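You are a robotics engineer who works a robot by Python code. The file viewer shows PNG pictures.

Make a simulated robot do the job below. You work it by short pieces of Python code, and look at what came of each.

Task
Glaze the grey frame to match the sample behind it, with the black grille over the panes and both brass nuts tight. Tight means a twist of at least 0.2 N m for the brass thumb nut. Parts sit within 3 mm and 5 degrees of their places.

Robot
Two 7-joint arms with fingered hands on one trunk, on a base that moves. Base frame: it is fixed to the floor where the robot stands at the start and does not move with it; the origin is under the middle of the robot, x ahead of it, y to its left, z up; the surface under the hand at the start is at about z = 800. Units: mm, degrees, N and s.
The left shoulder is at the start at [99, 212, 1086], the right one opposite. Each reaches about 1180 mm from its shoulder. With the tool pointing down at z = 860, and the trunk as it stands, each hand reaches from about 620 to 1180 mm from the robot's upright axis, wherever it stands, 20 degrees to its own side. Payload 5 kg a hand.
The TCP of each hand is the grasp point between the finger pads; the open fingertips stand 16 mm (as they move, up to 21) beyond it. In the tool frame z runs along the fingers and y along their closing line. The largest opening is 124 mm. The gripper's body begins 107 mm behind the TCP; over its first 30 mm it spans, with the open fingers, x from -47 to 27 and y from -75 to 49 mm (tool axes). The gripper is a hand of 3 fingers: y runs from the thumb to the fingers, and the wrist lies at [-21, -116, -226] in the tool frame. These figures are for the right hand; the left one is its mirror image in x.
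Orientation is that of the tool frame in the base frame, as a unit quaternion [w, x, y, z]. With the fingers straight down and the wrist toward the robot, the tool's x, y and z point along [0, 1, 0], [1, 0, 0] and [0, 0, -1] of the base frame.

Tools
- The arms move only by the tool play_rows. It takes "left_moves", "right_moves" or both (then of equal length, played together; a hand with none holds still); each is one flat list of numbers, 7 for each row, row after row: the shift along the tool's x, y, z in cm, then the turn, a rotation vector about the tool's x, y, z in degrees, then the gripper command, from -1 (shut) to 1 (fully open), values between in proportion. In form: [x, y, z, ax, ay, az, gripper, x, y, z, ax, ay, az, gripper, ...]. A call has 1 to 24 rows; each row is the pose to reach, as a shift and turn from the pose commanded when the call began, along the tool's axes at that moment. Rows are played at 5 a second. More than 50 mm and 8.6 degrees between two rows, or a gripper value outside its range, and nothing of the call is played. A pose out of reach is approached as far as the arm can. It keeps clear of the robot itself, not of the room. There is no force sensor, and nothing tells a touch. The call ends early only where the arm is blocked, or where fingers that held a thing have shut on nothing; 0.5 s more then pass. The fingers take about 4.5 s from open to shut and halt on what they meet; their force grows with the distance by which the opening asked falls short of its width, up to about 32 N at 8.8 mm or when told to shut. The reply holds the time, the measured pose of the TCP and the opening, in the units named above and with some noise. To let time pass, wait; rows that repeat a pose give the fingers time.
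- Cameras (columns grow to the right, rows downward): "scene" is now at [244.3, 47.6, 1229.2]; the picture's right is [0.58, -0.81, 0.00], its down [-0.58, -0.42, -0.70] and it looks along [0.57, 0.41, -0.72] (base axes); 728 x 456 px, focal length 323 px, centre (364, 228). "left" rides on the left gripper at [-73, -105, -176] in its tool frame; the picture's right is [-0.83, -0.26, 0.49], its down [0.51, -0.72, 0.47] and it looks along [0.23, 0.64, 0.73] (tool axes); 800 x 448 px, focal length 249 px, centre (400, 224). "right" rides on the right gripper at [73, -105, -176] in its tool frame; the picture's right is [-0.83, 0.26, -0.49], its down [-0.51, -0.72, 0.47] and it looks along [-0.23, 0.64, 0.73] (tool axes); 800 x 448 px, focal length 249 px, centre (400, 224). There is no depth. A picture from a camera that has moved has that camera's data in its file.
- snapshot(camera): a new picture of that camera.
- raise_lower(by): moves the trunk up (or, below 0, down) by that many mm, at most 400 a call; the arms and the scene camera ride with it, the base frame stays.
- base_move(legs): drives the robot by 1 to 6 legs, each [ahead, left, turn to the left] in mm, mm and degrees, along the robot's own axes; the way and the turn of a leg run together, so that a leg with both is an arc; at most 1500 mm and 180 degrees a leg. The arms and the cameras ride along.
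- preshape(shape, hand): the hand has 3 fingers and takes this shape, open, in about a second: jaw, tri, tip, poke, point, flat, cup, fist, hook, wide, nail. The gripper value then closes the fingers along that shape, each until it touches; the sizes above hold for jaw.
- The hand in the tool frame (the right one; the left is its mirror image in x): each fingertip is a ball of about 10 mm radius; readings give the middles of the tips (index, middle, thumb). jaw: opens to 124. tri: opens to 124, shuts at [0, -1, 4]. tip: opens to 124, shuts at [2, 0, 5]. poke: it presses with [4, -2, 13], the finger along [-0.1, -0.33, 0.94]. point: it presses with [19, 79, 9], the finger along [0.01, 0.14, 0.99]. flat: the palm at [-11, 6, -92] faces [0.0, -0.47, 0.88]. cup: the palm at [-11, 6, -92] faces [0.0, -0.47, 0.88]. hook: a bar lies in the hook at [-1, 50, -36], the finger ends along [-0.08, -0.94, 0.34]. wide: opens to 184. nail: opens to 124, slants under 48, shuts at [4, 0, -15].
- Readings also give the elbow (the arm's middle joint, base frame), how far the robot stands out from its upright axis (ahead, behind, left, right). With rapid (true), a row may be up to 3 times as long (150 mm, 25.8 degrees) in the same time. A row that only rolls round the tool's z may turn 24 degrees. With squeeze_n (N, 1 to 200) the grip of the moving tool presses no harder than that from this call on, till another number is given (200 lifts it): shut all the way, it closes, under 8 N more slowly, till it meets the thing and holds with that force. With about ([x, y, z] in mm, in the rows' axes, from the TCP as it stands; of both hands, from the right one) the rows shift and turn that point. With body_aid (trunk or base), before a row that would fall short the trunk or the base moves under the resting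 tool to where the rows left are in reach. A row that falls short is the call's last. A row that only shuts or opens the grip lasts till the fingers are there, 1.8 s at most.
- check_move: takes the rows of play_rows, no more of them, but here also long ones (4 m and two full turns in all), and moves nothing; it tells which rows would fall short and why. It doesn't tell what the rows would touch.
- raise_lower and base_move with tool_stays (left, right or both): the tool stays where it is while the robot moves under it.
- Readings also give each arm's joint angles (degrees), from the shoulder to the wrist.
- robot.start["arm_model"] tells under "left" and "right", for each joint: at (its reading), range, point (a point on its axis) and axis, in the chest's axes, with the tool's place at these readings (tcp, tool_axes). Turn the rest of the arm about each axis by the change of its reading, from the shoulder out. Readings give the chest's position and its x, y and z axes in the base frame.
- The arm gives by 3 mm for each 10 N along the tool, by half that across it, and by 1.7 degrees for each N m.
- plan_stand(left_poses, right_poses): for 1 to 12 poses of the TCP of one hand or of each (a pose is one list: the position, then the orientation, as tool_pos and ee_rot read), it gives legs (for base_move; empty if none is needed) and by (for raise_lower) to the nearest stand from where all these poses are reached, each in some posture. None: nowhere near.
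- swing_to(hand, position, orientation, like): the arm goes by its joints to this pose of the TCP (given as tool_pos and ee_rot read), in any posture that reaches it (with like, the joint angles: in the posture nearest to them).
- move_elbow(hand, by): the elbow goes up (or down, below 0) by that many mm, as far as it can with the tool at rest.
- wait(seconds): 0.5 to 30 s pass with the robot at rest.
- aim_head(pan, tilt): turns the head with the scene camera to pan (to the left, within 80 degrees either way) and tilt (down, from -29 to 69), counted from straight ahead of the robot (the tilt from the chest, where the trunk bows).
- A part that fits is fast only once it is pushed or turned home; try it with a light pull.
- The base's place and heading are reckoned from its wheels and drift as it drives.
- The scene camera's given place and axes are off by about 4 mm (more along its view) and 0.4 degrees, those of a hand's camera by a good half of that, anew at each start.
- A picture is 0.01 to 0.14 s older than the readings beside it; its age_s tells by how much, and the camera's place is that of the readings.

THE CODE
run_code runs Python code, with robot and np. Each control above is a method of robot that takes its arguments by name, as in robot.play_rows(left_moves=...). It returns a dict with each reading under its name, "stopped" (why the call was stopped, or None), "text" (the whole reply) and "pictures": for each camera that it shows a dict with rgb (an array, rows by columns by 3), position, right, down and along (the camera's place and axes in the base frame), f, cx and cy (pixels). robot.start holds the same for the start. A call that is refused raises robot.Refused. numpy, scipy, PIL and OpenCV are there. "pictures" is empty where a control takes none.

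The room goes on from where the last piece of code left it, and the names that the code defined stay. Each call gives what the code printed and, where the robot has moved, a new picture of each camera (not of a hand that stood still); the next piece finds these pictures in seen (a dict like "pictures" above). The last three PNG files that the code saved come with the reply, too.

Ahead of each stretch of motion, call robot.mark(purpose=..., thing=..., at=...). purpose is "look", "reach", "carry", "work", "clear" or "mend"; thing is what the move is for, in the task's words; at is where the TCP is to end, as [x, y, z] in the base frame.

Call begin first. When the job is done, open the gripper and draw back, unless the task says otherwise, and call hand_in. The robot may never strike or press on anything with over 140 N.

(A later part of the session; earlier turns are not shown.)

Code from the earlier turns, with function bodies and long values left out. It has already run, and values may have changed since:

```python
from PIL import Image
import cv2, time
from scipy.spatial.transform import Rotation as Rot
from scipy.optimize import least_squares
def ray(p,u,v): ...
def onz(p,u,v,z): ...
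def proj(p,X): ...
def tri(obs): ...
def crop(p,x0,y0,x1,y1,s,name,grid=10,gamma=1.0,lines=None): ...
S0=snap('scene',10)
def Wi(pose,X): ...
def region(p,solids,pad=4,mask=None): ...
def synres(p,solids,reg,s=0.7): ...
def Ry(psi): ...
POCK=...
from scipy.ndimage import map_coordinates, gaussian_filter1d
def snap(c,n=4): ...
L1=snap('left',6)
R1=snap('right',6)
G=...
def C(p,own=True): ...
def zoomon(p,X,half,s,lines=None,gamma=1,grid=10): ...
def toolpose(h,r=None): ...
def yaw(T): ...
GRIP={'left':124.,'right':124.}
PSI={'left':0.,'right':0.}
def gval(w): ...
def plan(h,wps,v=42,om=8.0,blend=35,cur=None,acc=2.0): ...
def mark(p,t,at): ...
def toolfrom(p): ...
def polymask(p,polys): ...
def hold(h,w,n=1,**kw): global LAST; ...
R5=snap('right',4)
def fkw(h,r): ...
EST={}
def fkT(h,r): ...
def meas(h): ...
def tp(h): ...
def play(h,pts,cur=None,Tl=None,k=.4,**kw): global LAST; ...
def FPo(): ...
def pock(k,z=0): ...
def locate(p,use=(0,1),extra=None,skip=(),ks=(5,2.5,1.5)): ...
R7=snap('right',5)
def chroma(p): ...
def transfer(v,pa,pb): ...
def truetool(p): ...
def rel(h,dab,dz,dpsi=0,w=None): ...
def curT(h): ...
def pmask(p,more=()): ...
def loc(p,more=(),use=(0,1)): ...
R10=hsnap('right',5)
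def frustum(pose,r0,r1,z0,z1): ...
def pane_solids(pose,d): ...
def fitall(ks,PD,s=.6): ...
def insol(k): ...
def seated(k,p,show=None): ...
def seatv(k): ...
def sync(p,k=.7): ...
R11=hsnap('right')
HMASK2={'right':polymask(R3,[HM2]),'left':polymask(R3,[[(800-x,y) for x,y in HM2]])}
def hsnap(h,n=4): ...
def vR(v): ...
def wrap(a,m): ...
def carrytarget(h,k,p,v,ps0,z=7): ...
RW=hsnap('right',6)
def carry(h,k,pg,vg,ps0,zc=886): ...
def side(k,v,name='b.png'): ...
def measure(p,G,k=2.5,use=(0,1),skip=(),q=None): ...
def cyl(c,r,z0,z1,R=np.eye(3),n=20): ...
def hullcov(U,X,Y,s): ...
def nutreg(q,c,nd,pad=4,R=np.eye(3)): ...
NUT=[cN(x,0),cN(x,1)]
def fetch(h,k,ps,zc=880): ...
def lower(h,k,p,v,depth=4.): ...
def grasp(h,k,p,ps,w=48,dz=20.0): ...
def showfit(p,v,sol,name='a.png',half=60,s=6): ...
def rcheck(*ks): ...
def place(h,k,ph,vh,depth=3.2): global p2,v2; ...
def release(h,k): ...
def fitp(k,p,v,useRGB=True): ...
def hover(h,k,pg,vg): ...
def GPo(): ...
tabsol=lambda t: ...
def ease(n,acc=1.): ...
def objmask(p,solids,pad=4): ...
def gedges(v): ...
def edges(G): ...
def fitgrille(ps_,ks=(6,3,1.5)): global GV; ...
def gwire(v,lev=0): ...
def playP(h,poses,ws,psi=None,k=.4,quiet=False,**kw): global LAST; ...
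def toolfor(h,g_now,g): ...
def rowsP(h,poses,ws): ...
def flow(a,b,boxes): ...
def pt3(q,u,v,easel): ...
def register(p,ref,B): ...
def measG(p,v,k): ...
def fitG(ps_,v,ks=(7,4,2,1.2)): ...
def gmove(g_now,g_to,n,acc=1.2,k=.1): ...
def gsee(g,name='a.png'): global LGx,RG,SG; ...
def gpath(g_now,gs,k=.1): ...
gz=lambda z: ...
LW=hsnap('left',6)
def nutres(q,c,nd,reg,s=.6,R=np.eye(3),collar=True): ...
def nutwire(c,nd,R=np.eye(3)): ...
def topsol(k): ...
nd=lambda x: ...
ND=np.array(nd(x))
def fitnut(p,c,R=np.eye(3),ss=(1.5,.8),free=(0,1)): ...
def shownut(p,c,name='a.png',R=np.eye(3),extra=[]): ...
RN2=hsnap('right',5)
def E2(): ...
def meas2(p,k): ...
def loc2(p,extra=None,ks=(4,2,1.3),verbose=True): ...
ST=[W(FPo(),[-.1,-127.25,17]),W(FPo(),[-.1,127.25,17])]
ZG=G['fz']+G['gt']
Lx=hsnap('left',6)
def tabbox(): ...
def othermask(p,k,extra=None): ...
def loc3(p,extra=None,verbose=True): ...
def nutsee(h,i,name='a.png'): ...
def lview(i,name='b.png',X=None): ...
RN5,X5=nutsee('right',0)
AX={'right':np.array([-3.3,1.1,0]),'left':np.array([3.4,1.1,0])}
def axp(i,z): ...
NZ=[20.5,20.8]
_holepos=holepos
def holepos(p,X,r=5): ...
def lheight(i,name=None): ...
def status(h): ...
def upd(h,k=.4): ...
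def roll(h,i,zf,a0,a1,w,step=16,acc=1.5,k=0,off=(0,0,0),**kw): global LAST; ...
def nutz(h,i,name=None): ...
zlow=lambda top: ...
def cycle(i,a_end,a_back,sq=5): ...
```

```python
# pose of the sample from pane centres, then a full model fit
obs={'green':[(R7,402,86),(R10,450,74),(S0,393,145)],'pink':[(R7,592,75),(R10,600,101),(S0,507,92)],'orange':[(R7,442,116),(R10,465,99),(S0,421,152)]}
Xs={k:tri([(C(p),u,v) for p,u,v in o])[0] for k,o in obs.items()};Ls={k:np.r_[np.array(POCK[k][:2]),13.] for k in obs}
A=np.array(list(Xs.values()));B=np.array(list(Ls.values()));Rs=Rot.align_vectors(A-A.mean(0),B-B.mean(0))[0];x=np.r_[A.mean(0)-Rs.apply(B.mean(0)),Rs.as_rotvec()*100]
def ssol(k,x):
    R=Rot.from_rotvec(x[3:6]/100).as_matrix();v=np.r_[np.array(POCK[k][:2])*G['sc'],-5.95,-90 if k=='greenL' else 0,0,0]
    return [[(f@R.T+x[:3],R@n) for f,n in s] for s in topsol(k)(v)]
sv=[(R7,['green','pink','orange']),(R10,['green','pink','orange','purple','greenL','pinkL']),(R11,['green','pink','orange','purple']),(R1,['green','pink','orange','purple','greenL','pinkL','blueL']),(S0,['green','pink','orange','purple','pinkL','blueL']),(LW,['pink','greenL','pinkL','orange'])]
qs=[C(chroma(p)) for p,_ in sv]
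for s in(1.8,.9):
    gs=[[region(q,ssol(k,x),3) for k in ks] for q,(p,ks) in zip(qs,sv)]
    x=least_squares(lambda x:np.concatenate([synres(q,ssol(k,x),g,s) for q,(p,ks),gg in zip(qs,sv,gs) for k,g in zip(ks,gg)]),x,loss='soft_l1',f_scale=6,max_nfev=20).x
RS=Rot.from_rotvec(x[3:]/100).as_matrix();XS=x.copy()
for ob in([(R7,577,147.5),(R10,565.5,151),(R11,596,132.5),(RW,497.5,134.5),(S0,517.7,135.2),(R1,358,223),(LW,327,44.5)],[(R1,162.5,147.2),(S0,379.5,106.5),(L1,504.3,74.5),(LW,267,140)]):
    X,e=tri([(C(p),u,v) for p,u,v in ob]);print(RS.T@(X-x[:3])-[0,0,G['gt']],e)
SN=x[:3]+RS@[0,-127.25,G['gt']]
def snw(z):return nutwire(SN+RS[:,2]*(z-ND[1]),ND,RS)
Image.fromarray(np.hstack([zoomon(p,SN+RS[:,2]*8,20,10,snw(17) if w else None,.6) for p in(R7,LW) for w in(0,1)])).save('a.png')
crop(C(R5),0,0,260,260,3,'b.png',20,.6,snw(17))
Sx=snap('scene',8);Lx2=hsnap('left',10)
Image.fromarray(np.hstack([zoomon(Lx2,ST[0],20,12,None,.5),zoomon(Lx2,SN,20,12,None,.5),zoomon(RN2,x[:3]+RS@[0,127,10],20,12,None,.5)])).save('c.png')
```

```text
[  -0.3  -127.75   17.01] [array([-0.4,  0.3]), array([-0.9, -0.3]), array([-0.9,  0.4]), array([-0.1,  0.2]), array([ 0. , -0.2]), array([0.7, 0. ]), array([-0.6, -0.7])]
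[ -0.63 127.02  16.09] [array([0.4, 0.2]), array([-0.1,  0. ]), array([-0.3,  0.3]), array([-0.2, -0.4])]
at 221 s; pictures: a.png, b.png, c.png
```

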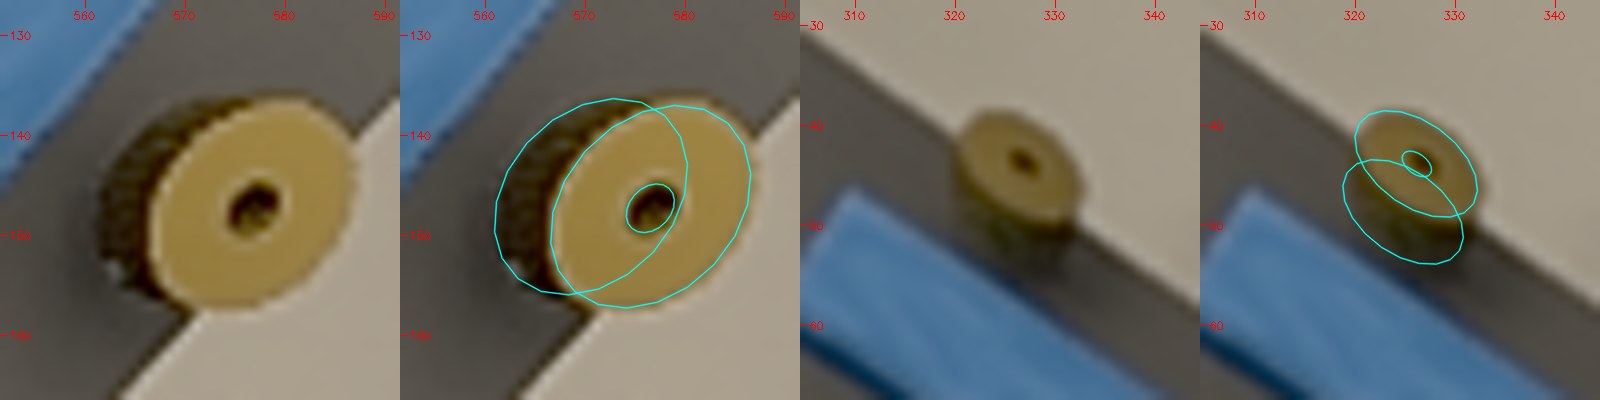

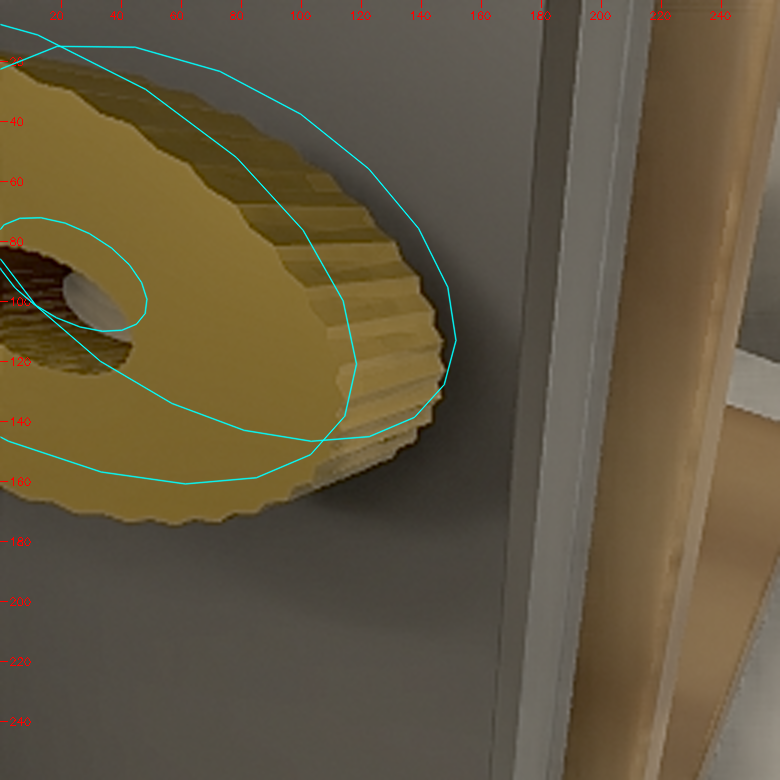

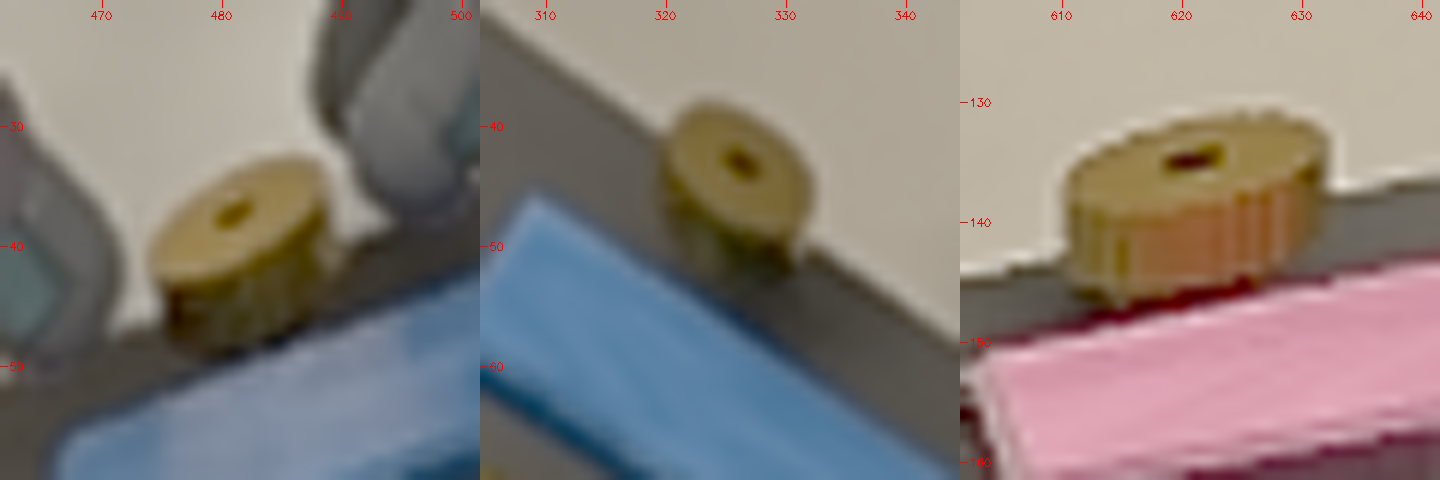

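```python
NZ[0]=16.9
def nz(p,i,half=32,s=8,g=.6):
    a=crop(p,372,245,372+2*half,245+2*half+16,s,None,10,g);return a
mark('work','brass nut',axp(0,19.5))
t=axp(0,19.0)+[0,.8,0]-Ry(212)@AX['right'];play('right',plan('right',[(*t,212,27)],v=2.5,acc=.5),k=0)
hold('right',0,1,squeeze_n=20);pa,_=nutz('right',0);la=hsnap('left',6)
roll('right',0,lambda a:19.0,212,190,0,5,1,off=(0,.5,0));pb,_=nutz('right',0);lb=hsnap('left',6)
Image.fromarray(np.hstack([nz(pa,0),nz(pb,0)])).save('a.png');Image.fromarray(np.hstack([zoomon(p,ST[0],25,12,None,.5) for p in(la,lb)])).save('b.png');lheight(0)
```

```text
right t 221.9 stop None read-cmd [-0.87 -0.37  0.8 ] psi 212.0 -0.31 w 25.8 [[8.2, 23.8, 4.6], [-15.0, 23.0, 4.8], [0.2, -24.4, 4.4]] q [ 100.   11. -103.   90.  106.  -99. -132.]
right t 223.4 stop None read-cmd [ 0.03 -0.17  0.4 ] psi 212.0 -0.41 w 14.0 [[9.2, 14.8, 4.9], [-15.9, 16.3, 4.1], [0.0, -18.3, 2.3]] q [ 100.   11. -103.   90.  106.  -99. -132.]
 (held) axis point off [ 0.05 -0.33 19.63] psi -148.40
right t 225.1 stop None read-cmd [-0.95  0.57  1.4 ] psi 190.0 -0.02 w 12.8 [[9.3, 14.0, 4.6], [-14.8, 16.6, 4.7], [-3.0, -18.1, 3.4]] q [  98.   15. -100.   89.  110.  -92. -116.]
 (held) axis point off [ 0.17  0.23 17.97] psi -170.05
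 LEFT cam height 17.13 [ 0.06 -0.01] d [ 0.32 -0.84  0.34 -0.02  0.03  0.04]
at 225 s; pictures: scene, right, a.png, b.png
```

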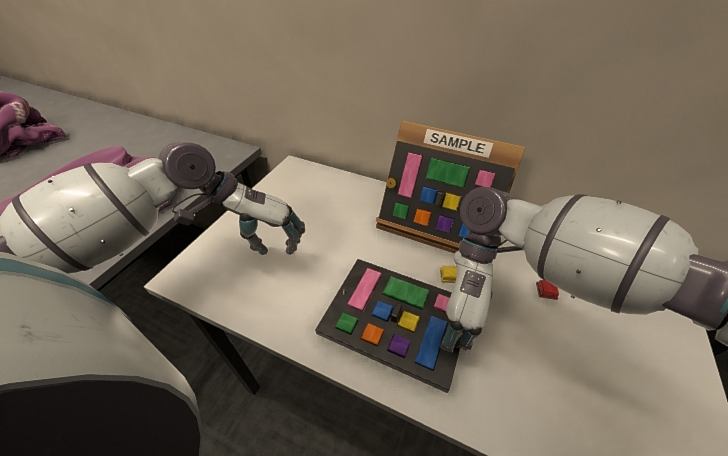

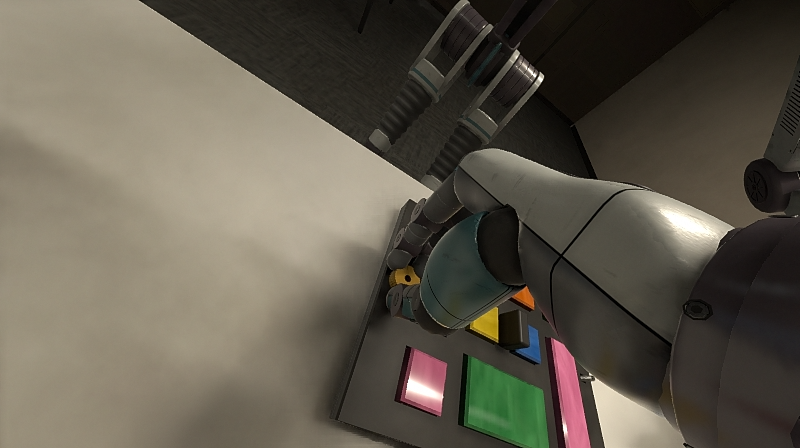

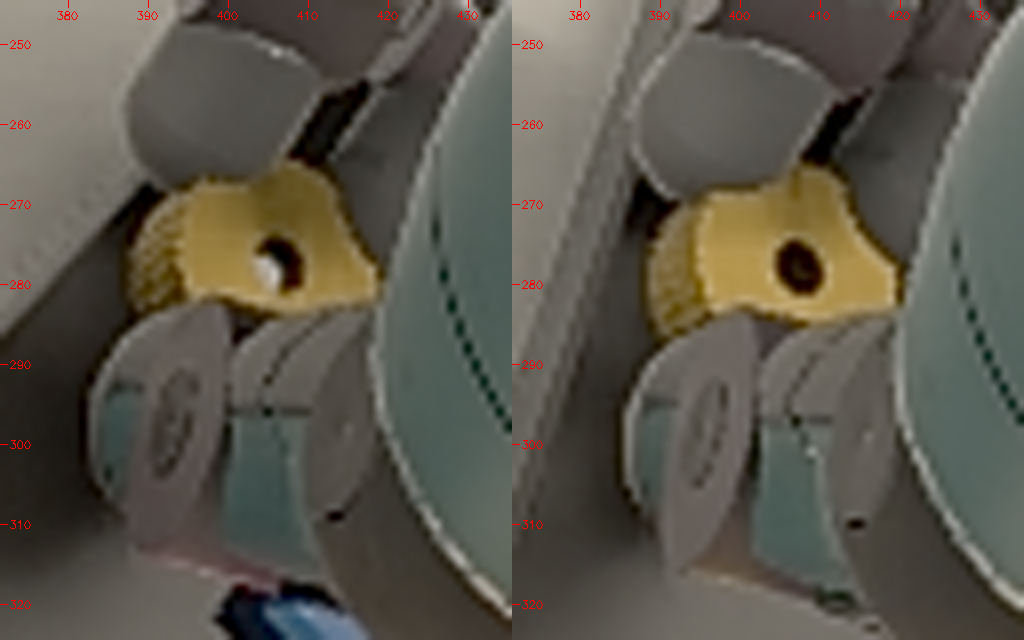

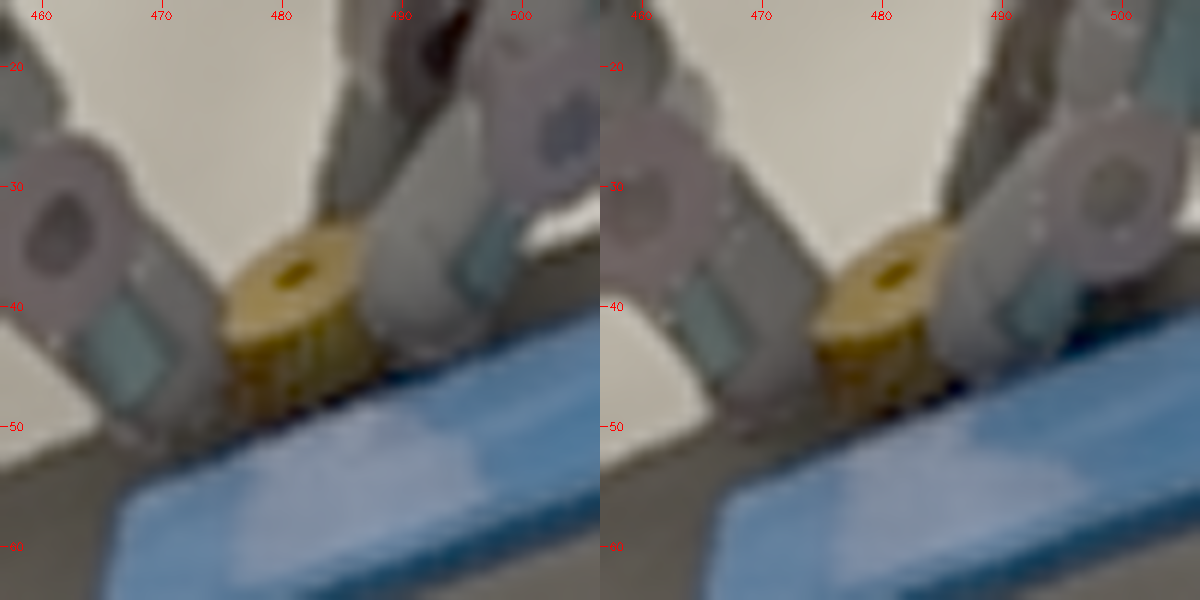

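```python
# ridge count from the close picture of the sample nut
q=C(R5);top=SN+RS[:,2]*17
def onplane(q,u,v,P0,n):d=ray(q,u,v);return q['position']+d*((P0-q['position'])@n)/(d@n)
rim=[(20,60),(150,130),(248,205),(310,305),(338,380),(320,450),(250,510),(130,520),(10,485)]
Pp=np.array([(RS.T@(onplane(q,u/3,v/3,top,RS[:,2])-top))[:2] for u,v in rim]);cc_=least_squares(lambda z:np.hypot(*(Pp-z[:2]).T)-z[2],[0,0,12]).x;print(cc_)
a=np.radians(np.arange(0,360,.5));c0=top+RS@[cc_[0],cc_[1],-3];X=c0+cc_[2]*np.stack([np.cos(a),np.sin(a),0*a],1)@RS.T;nn=(X-c0)/cc_[2];vv=q['position']-X;vis=(nn*vv).sum(1)/np.linalg.norm(vv,axis=1)>.15
U=proj(q,X);vis&=U[:,0]>2;I=map_coordinates(R5['rgb'][...,0],[U[:,1],U[:,0]],order=1);I=(I-gaussian_filter1d(I,16,mode='wrap'))*vis
print([(N,int(abs((I*np.exp(1j*N*a)).sum()))) for N in range(24,50,2)])
def knurl(p,i,N,plot=False):
    q=C(p);qc=C(chroma(p));c=axp(i,NZ[i])
    # centre from the hole's rim (colour picture: the steel stud counts as hole)
    ch=dict(p);ch['rgb']=np.repeat((p['rgb'][...,0]-p['rgb'][...,2])[...,None],3,-1);u=holepos(ch,c,2);c=onz(q,*u,c[2])
    a=np.radians(np.arange(0,360,.5));out=[];rows=[]
    for dz in np.arange(1.,10.1,1):
        X=c+np.stack([12*np.cos(a),12*np.sin(a),0*a-dz],1);vv=q['position']-X;w=(np.cos(a)*vv[:,0]+np.sin(a)*vv[:,1])/np.hypot(vv[:,0],vv[:,1]);U=proj(q,X)
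        I=map_coordinates(p['rgb'].mean(-1),[U[:,1],U[:,0]],order=3);Y=map_coordinates(ch['rgb'][...,0]/(p['rgb'][...,0]+10),[U[:,1],U[:,0]],order=1)
        m=gaussian_filter1d(((w>.4)&(Y>.42)).astype(float),6,mode='wrap');m=np.clip(2*m-1,0,1);J=(I-gaussian_filter1d(I,10,mode='wrap'))*m;rows.append(J);out.append((J*np.exp(1j*N*a)).sum())
    z=np.sum(out);print('  knurl angle %.2f of %.1f deg, strength %d, coherence %.2f'%(np.degrees(np.angle(z))/N%(360/N),360/N,abs(z),abs(z)/np.abs(rows).sum()));return np.array(rows)
ra=knurl(pa,0,36);rb=knurl(pb,0,36);knurl(RN5,0,36) if 0 else None
Image.fromarray(cv2.resize(np.clip(128+8*np.vstack([ra,ra[:1]*0-20,rb]),0,255).astype(np.uint8),(1440,300),interpolation=cv2.INTER_NEAREST)).save('a.png')
```

```text
[-2.23  1.5  12.72]
[(24, 245), (26, 366), (28, 129), (30, 464), (32, 546), (34, 334), (36, 418), (38, 450), (40, 264), (42, 163), (44, 99), (46, 63), (48, 106)]
  knurl angle 5.48 of 10.0 deg, strength 2113, coherence 0.38
  knurl angle 5.04 of 10.0 deg, strength 2210, coherence 0.46
at 225 s; pictures: a.png
```

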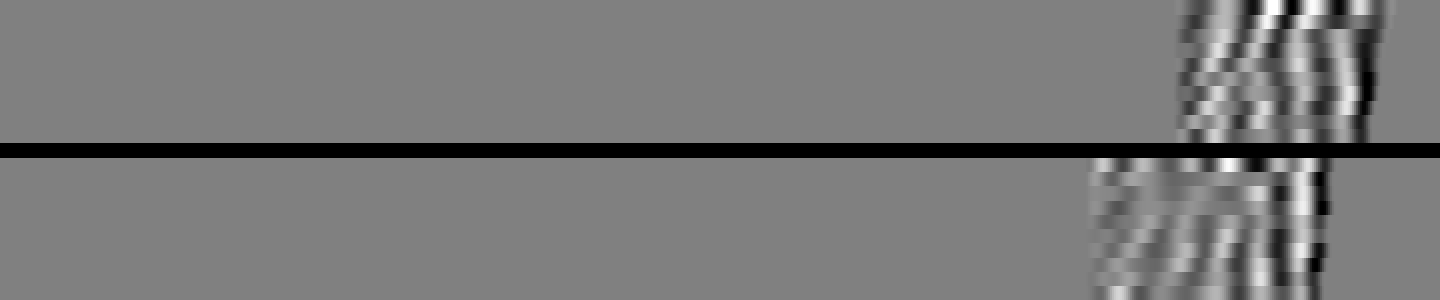

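```python
def relmove(pa,pb,h='right'):
    """small motion of the hand camera between two pictures, from the flow of the frame, table and room"""
    q=C(pa);A=np.clip(pa['rgb'].mean(-1),0,255);B=np.clip(pb['rgb'].mean(-1),0,255);A8=(255*(A/255)**.7).astype(np.uint8);B8=(255*(B/255)**.7).astype(np.uint8)
    m=(cv2.dilate(HMASK2[h],np.ones((41,41),np.uint8))==0).astype(np.uint8);m[:12]=0;m[-12:]=0;m[:,:12]=0;m[:,-12:]=0
    u=cv2.goodFeaturesToTrack(A8,150,.02,7,mask=m);v,st,er=cv2.calcOpticalFlowPyrLK(A8,B8,u,None,winSize=(15,15),maxLevel=1,criteria=(3,50,1e-3));u=u[st[:,0]>0,0];v=v[st[:,0]>0,0]
    X=[];wt=[]
    for a in u:
        d=ray(q,*a);x=onz(q,*a,ZG+4) if d[2]<-.05 else None;l=Wi(FPo(),x) if x is not None else [999,999]
        if abs(l[0])<112 and abs(l[1])<150:X.append(x);wt.append(1)
        else:X.append(q['position']+d*800);wt.append(.4)
    X=np.array(X);wt=np.array(wt)[:,None];P,T=truetool(pa)
    def f(y):
        R=Rot.from_rotvec(np.radians(T@y[3:])).as_matrix();w=dict(q);w['position']=P+T@y[:3]+R@(q['position']-P)
        for k in('right','down','along'):w[k]=R@q[k]
        return ((proj(w,X)-v)*wt/.1).ravel()
    r=least_squares(f,np.zeros(6),loss='soft_l1');print('  hand moved (tool axes)',r.x,'sd',np.sqrt(np.diag(np.linalg.inv(r.jac.T@r.jac))),len(X),int((wt==1).sum()));return r.x
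q0=np.array(LAST['right_joint angles']);y0=yaw(toolfrom(pb)[1])
hold('right',24,1);pc,_=nutz('right',0);relmove(pb,pc);print(np.array(LAST['right_joint angles'])-q0,yaw(toolfrom(pc)[1])-y0);knurl(pc,0,36)
Image.fromarray(np.hstack([nz(pb,0),nz(pc,0)])).save('a.png')
```

```text
right t 226.5 stop None read-cmd [-1.05  0.37  0.8 ] psi 190.0 -0.18 w 22.9 [[8.9, 20.9, 5.3], [-16.5, 21.4, 4.3], [-2.3, -23.7, 2.7]] q [  98.   15. -100.   90.  110.  -92. -116.]
 NUT top 16.68 axis point off [-0.66  0.89 18.71] psi -170.26
  hand moved (tool axes) [-0.94  0.57 -0.62  0.07 -0.14  0.12] sd [0.11 0.04 0.13 0.01 0.01 0.01] 96 19
[-0.1  0.   0.1  0.1  0.   0.2  0.1] -0.21169564879704694
  knurl angle 5.43 of 10.0 deg, strength 1718, coherence 0.20
at 226 s; pictures: scene, right, a.png
```

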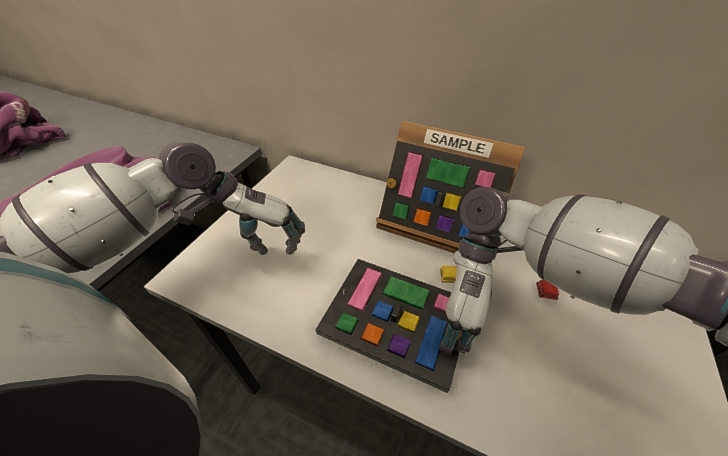

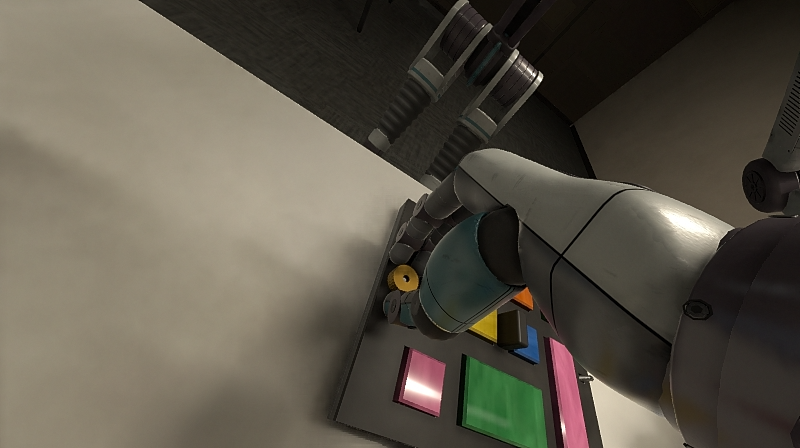

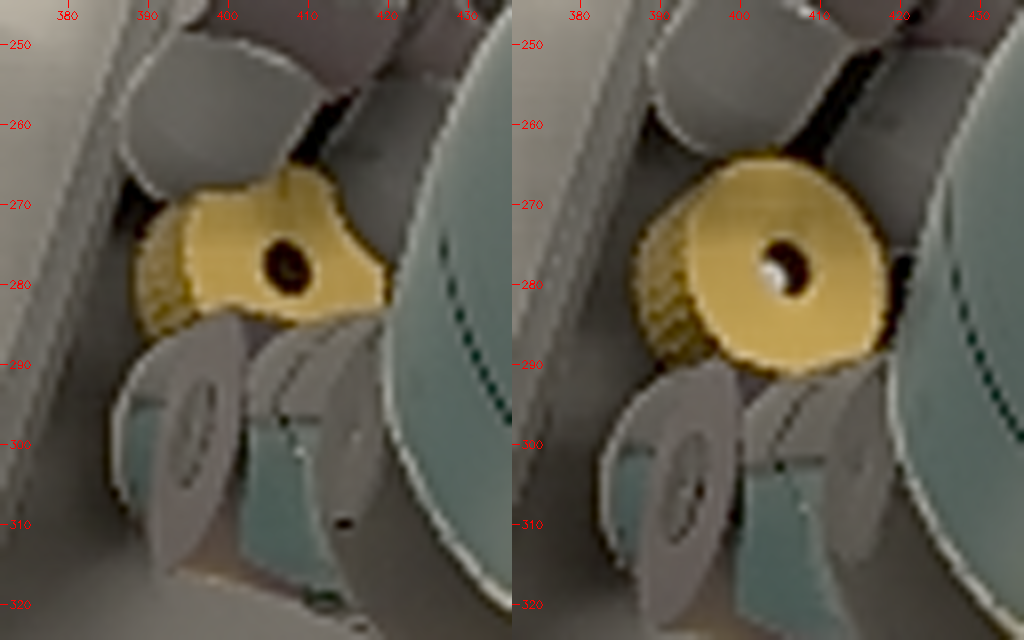

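```python
def npose(i,psi,tl,z=16.8,off=(0,0,0),h='right'):
    a=np.array([np.cos(np.radians(G['fa'])),np.sin(np.radians(G['fa'])),0]);R=Rot.from_rotvec(a*np.radians(tl)*(1 if i==0 else -1)).as_matrix()@Ry(psi)
    return axp(i,z)+off-R@(AX[h]+[0,0,4]),R
def nmove(i,s0,s1,n,w,acc=1,off=(0,0,0),h='right',**kw):
    s0=np.array(s0,float);s1=np.array(s1,float);poses=[npose(i,*(s0+(s1-s0)*t),off=off,h=h) for t in ease(n,acc)]
    txt=robot.check_move(**{h+'_moves':rowsP(h,poses,[w]*n)})['text'];assert 'every row is in reach' in txt,txt
    return playP(h,poses,[w]*n,s1[0],k=0,**kw)
mark('work','brass nut',axp(0,20.8))
nmove(0,(190,0,15),(228,10,16.5),7,24,off=(0,.4,0));p0,_=nutz('right',0);knurl(p0,0,36)
hold('right',0,1,squeeze_n=26);pa,_=nutz('right',0);relmove(p0,pa);knurl(pa,0,36)
nmove(0,(228,10,16.5),(176,10,16.5),9,0,off=(0,.2,0));pb,_=nutz('right',0);lb=hsnap('left',6);knurl(pb,0,36)
Image.fromarray(np.hstack([nz(p0,0),nz(pa,0),nz(pb,0)])).save('a.png');lheight(0,'b.png')
```

```text
right t 228.3 stop None read-cmd [-1.71  0.95  0.7 ] psi 228.0 -0.11 w 23.5 [[8.9, 20.9, 5.3], [-16.5, 21.4, 4.3], [-0.9, -22.7, 3.2]] q [ 100.   14. -102.   94.  101.  -98. -148.]
 NUT top 17.07 axis point off [-0.38 -0.37 21.15] psi -132.30
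  knurl angle 5.12 of 10.0 deg, strength 1264, coherence 0.16
right t 229.6 stop None read-cmd [ 0.59 -0.85  1.4 ] psi 228.0 -0.11 w 13.7 [[9.7, 14.1, 5.7], [-15.0, 15.9, 5.1], [0.6, -18.5, 3.3]] q [ 100.   14. -102.   94.  100.  -98. -148.]
 (held) axis point off [ 0.94 -1.29 21.34] psi -132.28
  hand moved (tool axes) [ 1.54 -0.14 -0.47  0.08  0.12  0.01] sd [0.07 0.03 0.12 0.01 0.02 0.01] 145 31
  knurl angle 5.22 of 10.0 deg, strength 1600, coherence 0.33
right t 231.9 stop None read-cmd [ 0.22 -4.09  2.46] psi 176.0 0.58 w 12.5 [[9.5, 7.6, 1.9], [-17.1, 20.5, 4.7], [-3.4, -16.2, 2.2]] q [  95.   23.  -96.   93.  114.  -83. -114.]
 (held) axis point off [ 0.77 -5.19 21.09] psi 176.67
  knurl angle 5.10 of 10.0 deg, strength 158, coherence 0.11
 LEFT cam height 17.69 [-0.27  0.07] d [ 0.23 -1.39  0.35  0.01  0.02  0.01]
at 232 s; pictures: scene, right, a.png, b.png
```

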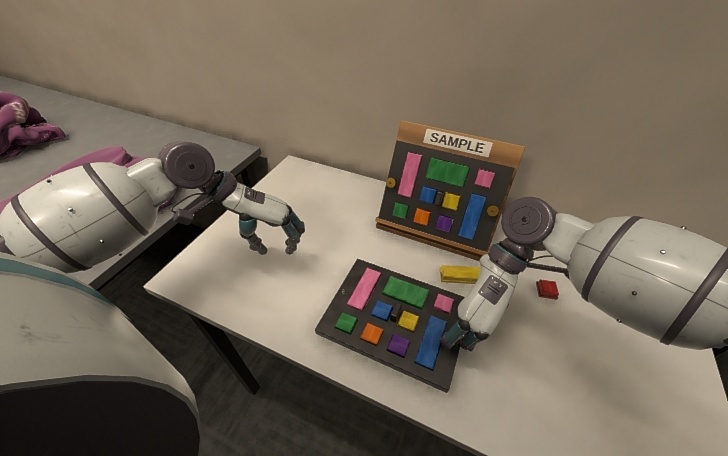

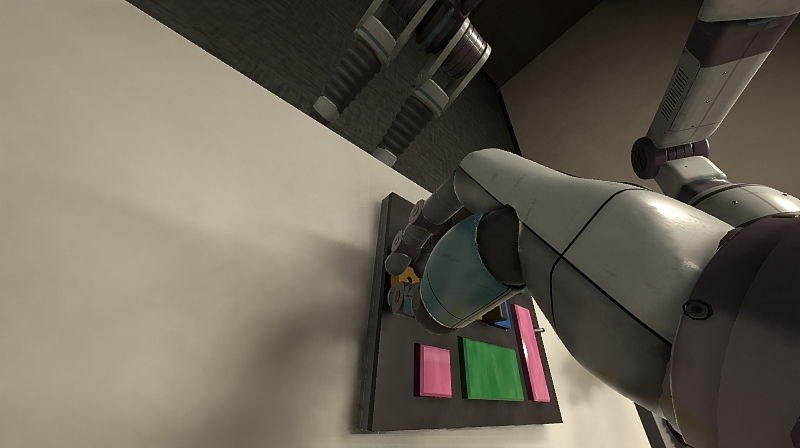

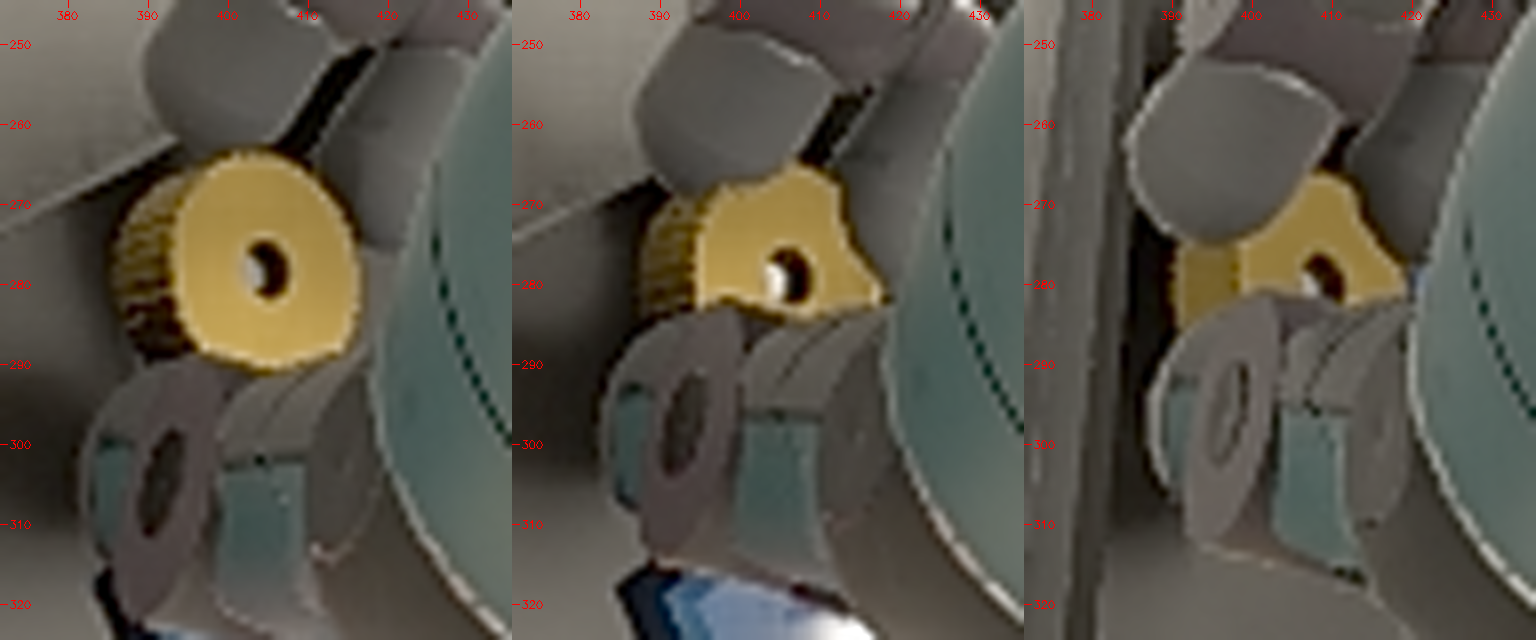

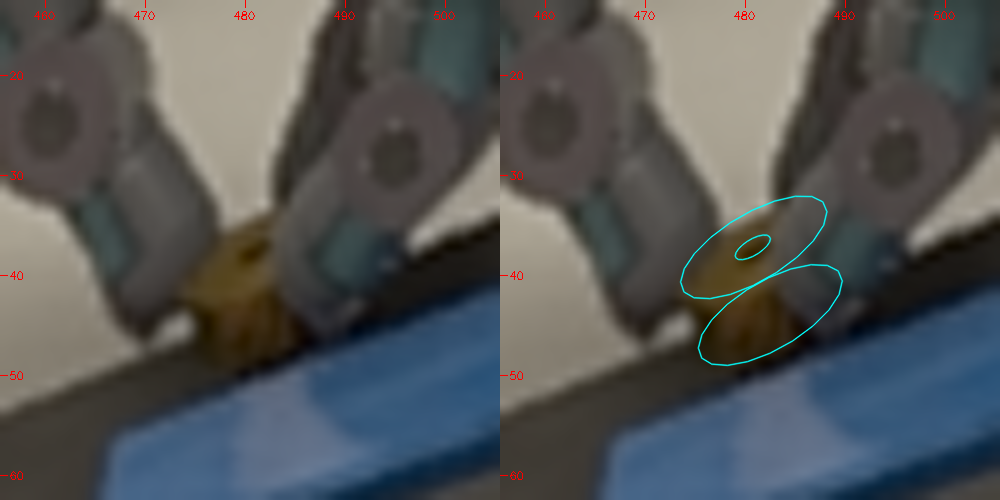

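```python
import inspect
pb=hsnap('right',8)
mark('clear','brass nut',EST['right'][0])
hold('right',27,1)
pc,_=nutz('right',0,'a.png');relmove(pb,pc)
lheight(0,'b.png')
```

```text
right t 233.3 stop None read-cmd [-1.08  0.11  1.36] psi 176.0 0.09 w 26.8 [[9.3, 22.5, 4.9], [-16.6, 24.5, 4.7], [-0.2, -24.7, 3.7]] q [  95.   23.  -96.   92.  115.  -83. -114.]
 NUT top 17.23 axis point off [-0.57 -0.55 20.67] psi 176.09
  hand moved (tool axes) [-3.92  1.46  0.71 -0.18 -0.24  0.5 ] sd [0.09 0.05 0.12 0.01 0.01 0.01] 110 21
 LEFT cam height 16.96 [ 0.16 -0.04] d [ 0.44  0.05  0.29 -0.08  0.05  0.03]
at 233 s; pictures: scene, right, a.png, b.png
```

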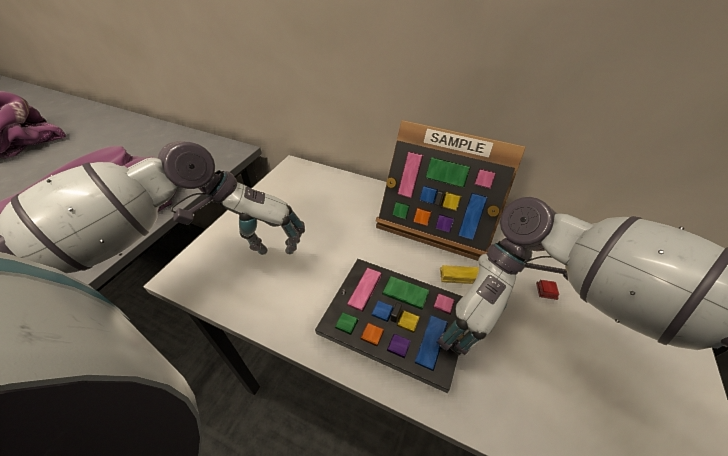

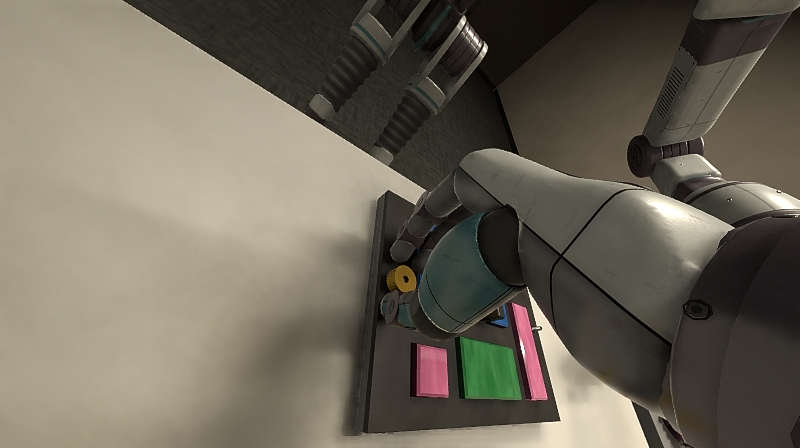

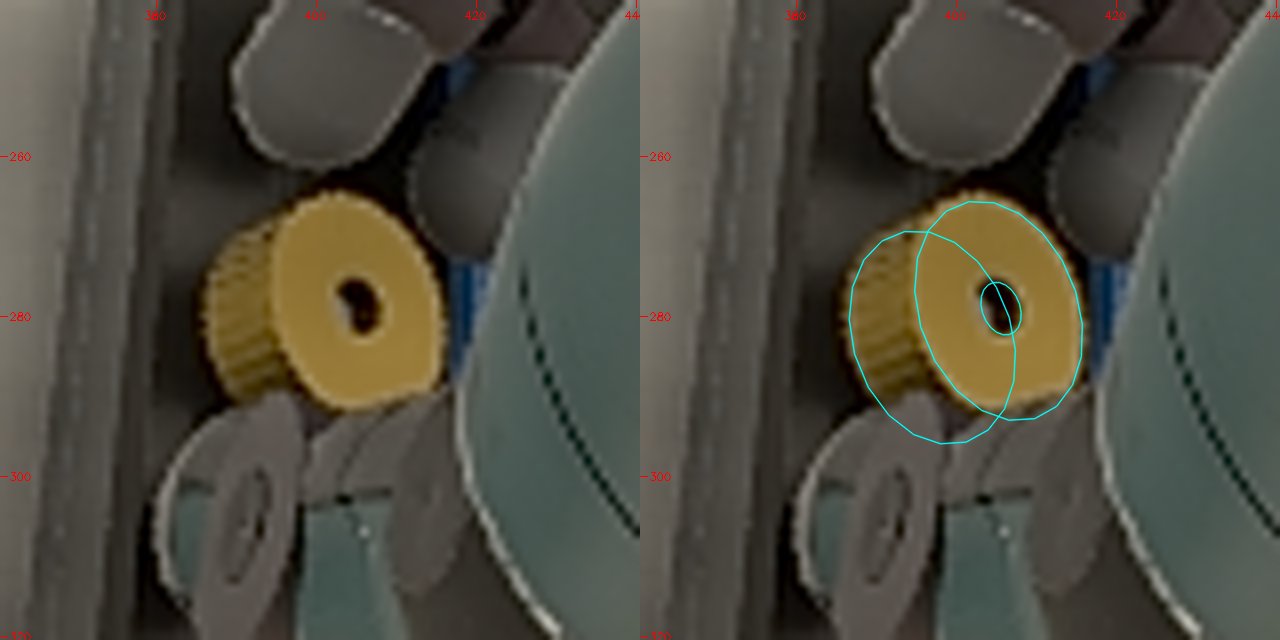

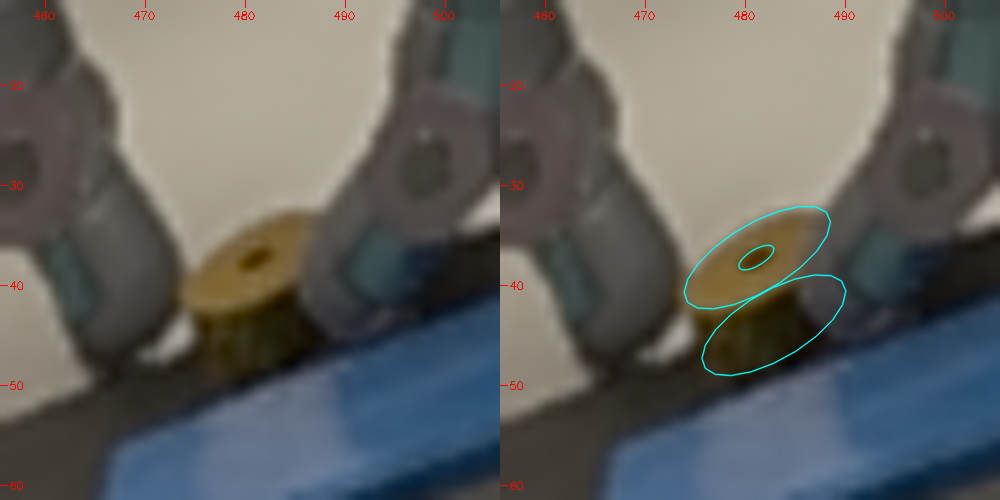

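```python
print({k:(np.round(v,2) if np.isscalar(v) or isinstance(v,np.ndarray) else '...') for k,v in G.items()})
loc3(pb,verbose=False)
tips=np.array([[9.5,7.6,1.9],[-17.1,20.5,4.7],[-3.4,-16.2,2.2]])
for nm,p in(('held',pb),('free',pc)):
    P,T=truetool(p);print(nm,P,yaw(T),'nut axis in tool',T.T@(axp(0,16)-P))
    for t in (tips if nm=='held' else np.array(LAST['right_fingertips'])):print('   ',Wi(FPo(),P+T@t)-Wi(FPo(),axp(0,0)))
print(Wi(FPo(),axp(0,0)),Wi(FPo(),axp(1,0)))
Image.fromarray(np.hstack([zoomon(p,axp(0,12),40,8,None,.7) for p in(pb,pc)])).save('a.png')
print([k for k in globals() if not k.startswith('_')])
```

```text
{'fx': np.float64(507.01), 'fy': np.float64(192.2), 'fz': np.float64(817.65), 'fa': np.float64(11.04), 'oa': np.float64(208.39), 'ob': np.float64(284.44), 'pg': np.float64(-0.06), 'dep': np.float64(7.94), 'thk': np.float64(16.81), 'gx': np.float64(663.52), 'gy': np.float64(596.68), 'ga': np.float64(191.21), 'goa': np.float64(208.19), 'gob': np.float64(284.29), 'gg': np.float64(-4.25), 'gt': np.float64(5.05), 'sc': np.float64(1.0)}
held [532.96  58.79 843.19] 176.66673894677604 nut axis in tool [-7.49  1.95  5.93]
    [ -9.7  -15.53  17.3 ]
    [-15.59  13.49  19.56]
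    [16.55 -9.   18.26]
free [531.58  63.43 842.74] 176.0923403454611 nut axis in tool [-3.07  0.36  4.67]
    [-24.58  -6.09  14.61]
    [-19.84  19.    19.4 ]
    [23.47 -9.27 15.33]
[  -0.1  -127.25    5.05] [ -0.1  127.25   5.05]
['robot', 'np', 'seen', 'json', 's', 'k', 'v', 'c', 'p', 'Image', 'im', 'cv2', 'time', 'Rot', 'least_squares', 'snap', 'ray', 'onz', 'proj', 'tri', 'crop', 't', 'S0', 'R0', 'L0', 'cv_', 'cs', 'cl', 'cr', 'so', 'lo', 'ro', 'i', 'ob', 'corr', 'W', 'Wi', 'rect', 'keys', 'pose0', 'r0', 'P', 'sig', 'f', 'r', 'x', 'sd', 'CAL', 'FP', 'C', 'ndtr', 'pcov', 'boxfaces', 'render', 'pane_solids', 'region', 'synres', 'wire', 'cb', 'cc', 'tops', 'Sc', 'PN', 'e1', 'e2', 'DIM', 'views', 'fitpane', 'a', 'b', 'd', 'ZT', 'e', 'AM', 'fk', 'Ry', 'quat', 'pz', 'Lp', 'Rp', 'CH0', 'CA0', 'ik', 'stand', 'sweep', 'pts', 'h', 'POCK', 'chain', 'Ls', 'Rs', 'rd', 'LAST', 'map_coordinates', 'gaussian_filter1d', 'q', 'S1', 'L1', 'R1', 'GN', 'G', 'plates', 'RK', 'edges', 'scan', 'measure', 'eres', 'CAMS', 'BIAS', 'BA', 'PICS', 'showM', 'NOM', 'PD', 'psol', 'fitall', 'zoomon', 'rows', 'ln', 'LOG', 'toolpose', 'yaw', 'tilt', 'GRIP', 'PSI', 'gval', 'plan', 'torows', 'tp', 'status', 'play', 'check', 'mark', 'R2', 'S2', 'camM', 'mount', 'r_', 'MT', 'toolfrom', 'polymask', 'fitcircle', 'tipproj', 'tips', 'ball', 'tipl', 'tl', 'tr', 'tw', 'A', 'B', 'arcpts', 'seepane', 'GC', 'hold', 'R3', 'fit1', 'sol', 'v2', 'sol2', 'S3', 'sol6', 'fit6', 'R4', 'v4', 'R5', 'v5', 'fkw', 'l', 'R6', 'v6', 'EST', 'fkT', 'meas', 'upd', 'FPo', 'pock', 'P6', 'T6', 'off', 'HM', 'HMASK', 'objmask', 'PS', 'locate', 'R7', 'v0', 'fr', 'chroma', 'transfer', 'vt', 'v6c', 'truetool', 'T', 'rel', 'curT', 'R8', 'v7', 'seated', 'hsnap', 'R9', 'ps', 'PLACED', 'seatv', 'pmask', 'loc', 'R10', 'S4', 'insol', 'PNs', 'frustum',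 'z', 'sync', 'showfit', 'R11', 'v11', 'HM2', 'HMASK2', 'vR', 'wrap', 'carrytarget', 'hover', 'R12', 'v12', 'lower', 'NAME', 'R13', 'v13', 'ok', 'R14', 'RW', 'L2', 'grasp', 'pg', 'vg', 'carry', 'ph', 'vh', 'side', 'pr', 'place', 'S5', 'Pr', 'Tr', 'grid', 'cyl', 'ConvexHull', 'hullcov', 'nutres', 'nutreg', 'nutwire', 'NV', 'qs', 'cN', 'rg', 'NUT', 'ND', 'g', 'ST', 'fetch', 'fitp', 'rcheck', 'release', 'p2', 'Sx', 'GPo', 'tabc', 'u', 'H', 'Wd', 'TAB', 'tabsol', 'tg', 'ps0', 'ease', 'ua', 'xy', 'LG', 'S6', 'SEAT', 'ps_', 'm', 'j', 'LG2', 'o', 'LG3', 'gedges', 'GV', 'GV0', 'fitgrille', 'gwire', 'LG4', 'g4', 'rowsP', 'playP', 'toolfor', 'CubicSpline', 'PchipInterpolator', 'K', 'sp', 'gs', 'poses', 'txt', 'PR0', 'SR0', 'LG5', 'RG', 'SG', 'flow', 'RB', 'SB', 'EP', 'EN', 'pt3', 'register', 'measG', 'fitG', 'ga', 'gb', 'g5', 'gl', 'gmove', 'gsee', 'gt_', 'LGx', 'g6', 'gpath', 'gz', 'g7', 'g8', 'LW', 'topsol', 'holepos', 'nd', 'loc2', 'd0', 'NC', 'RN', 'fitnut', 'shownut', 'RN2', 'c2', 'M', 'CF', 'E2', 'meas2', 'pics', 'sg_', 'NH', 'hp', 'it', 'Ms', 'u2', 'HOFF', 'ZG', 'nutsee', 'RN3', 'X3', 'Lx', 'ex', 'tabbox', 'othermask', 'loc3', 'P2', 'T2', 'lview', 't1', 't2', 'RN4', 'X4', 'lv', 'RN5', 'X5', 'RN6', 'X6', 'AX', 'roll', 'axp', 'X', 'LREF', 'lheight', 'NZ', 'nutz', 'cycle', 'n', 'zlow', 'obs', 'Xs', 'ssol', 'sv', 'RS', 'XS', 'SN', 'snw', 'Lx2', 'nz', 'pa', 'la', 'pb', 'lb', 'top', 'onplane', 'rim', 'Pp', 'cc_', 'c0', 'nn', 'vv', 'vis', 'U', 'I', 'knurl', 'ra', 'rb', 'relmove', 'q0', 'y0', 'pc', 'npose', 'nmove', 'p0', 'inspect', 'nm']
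at 233 s; pictures: a.png
```

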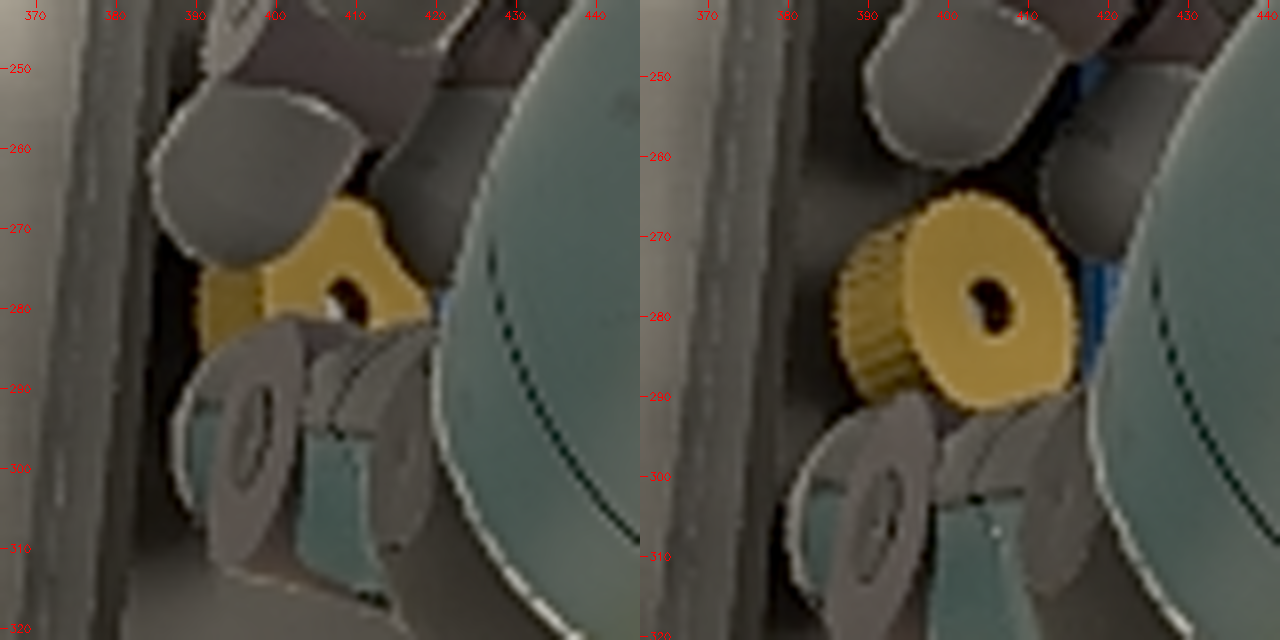

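```python
def chk(poses,w=30,h='right'):
    try:return robot.check_move(**{h+'_moves':rowsP(h,poses,[w]*len(poses))})['text']
    except Exception as e:return 'REF '+str(e)
P0=EST['right'][0];N1=NUT[1]
for ps in (50,65,80):
    base=[(P0+[0,0,50],Ry(170)),(np.array([750,20,920.]),Ry(120)),(np.r_[N1[:2],880],Ry(ps)),(np.r_[N1[:2],818],Ry(ps))]
    print(ps,chk(base))
base=[(P0+[0,0,50],Ry(170)),(np.array([750,20,920.]),Ry(120)),(np.r_[N1[:2],880],Ry(65)),(np.r_[N1[:2],818],Ry(65)),(np.r_[N1[:2],880],Ry(65)),(np.array([720,20,900.]),Ry(100))]
for hi in (160,170,180,190,200):
    print(hi,chk(base+[(axp(1,50),Ry(hi)),(axp(1,24),Ry(hi))]))
print(chk(base+[(axp(1,50),Ry(160))]+[(axp(1,24),Ry(a)) for a in (160,120,80,40,20,10,0,-10,-20,-30,-40,-50)]))
print([(j['at'],j['range']) for j in robot.start['arm_model']['right']['joints']] if 'joints' in robot.start['arm_model']['right'] else robot.start['arm_model']['right'])
```

```text
50 every row is in reach
right fingertips at the last pose, as now bent (base frame): [[941.0, 81.0, 814.0], [961.0, 65.0, 814.0], [917.0, 38.0, 815.0]]
65 every row is in reach
right fingertips at the last pose, as now bent (base frame): [[935.0, 82.0, 814.0], [958.0, 72.0, 814.0], [923.0, 35.0, 815.0]]
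80 right hand would fall short: row 4 (row 4: the arm is stretched; short by 7.0 mm and 0.0 degrees; the last pose is in reach with the trunk moved by -50.0 mm; with body_aid the robot looks for a place from which the rows are in reach)
right fingertips at the last pose, as now bent (base frame): [[929.0, 82.0, 814.0], [953.0, 78.0, 814.0], [929.0, 33.0, 815.0]]
160 every row is in reach
right fingertips at the last pose, as now bent (base frame): [[457.0, 317.0, 843.0], [465.0, 341.0, 843.0], [505.0, 309.0, 844.0]]
170 every row is in reach
right fingertips at the last pose, as now bent (base frame): [[458.0, 313.0, 843.0], [461.0, 338.0, 843.0], [506.0, 313.0, 844.0]]
180 every row is in reach
right fingertips at the last pose, as now bent (base frame): [[459.0, 309.0, 843.0], [458.0, 334.0, 843.0], [507.0, 318.0, 844.0]]
190 every row is in reach
right fingertips at the last pose, as now bent (base frame): [[461.0, 305.0, 843.0], [455.0, 329.0, 843.0], [506.0, 322.0, 844.0]]
200 every row is in reach
right fingertips at the last pose, as now bent (base frame): [[463.0, 301.0, 843.0], [454.0, 325.0, 843.0], [505.0, 326.0, 844.0]]
every row is in reach
right fingertips at the last pose, as now bent (base frame): [[503.0, 306.0, 843.0], [485.0, 289.0, 843.0], [466.0, 337.0, 844.0]]
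{'at': [126.1, 17.99, -60.47, 111.47, 60.28, -115.16, 77.36], 'range': [[-66.0, 170.0], [-23.0, 147.0], [-147.0, 147.0], [2.0, 144.0], [-164.0, 164.0], [-115.0, 115.0], [-172.0, 172.0]], 'point': [[20.0, -128.0, 0.0], [20.0, -211.7, 0.0], [130.3, -256.1, 80.4], [385.0, -329.8, 288.1], [360.3, -204.4, 358.3], [255.4, 60.8, 452.3], [308.0, 60.8, 436.4]], 'axis': [[0.0, -1.0, 0.0], [0.5892, 0.0, -0.808], [0.7685, -0.3088, 0.5604], [-0.6357, -0.4688, 0.6133], [-0.3495, 0.8832, 0.3129], [0.2826, -0.219, 0.9339], [0.9571, -0.0001, -0.2897]], 'slides': [False, False, False, False, False, False, False], 'tcp': [482.0, 82.1, 338.5], 'tool_axes': [[0.0002, 1.0, 0.0001], [0.8073, -0.0002, 0.5901], [0.5901, 0.0, -0.8073]]}
at 233 s; pictures: scene
```

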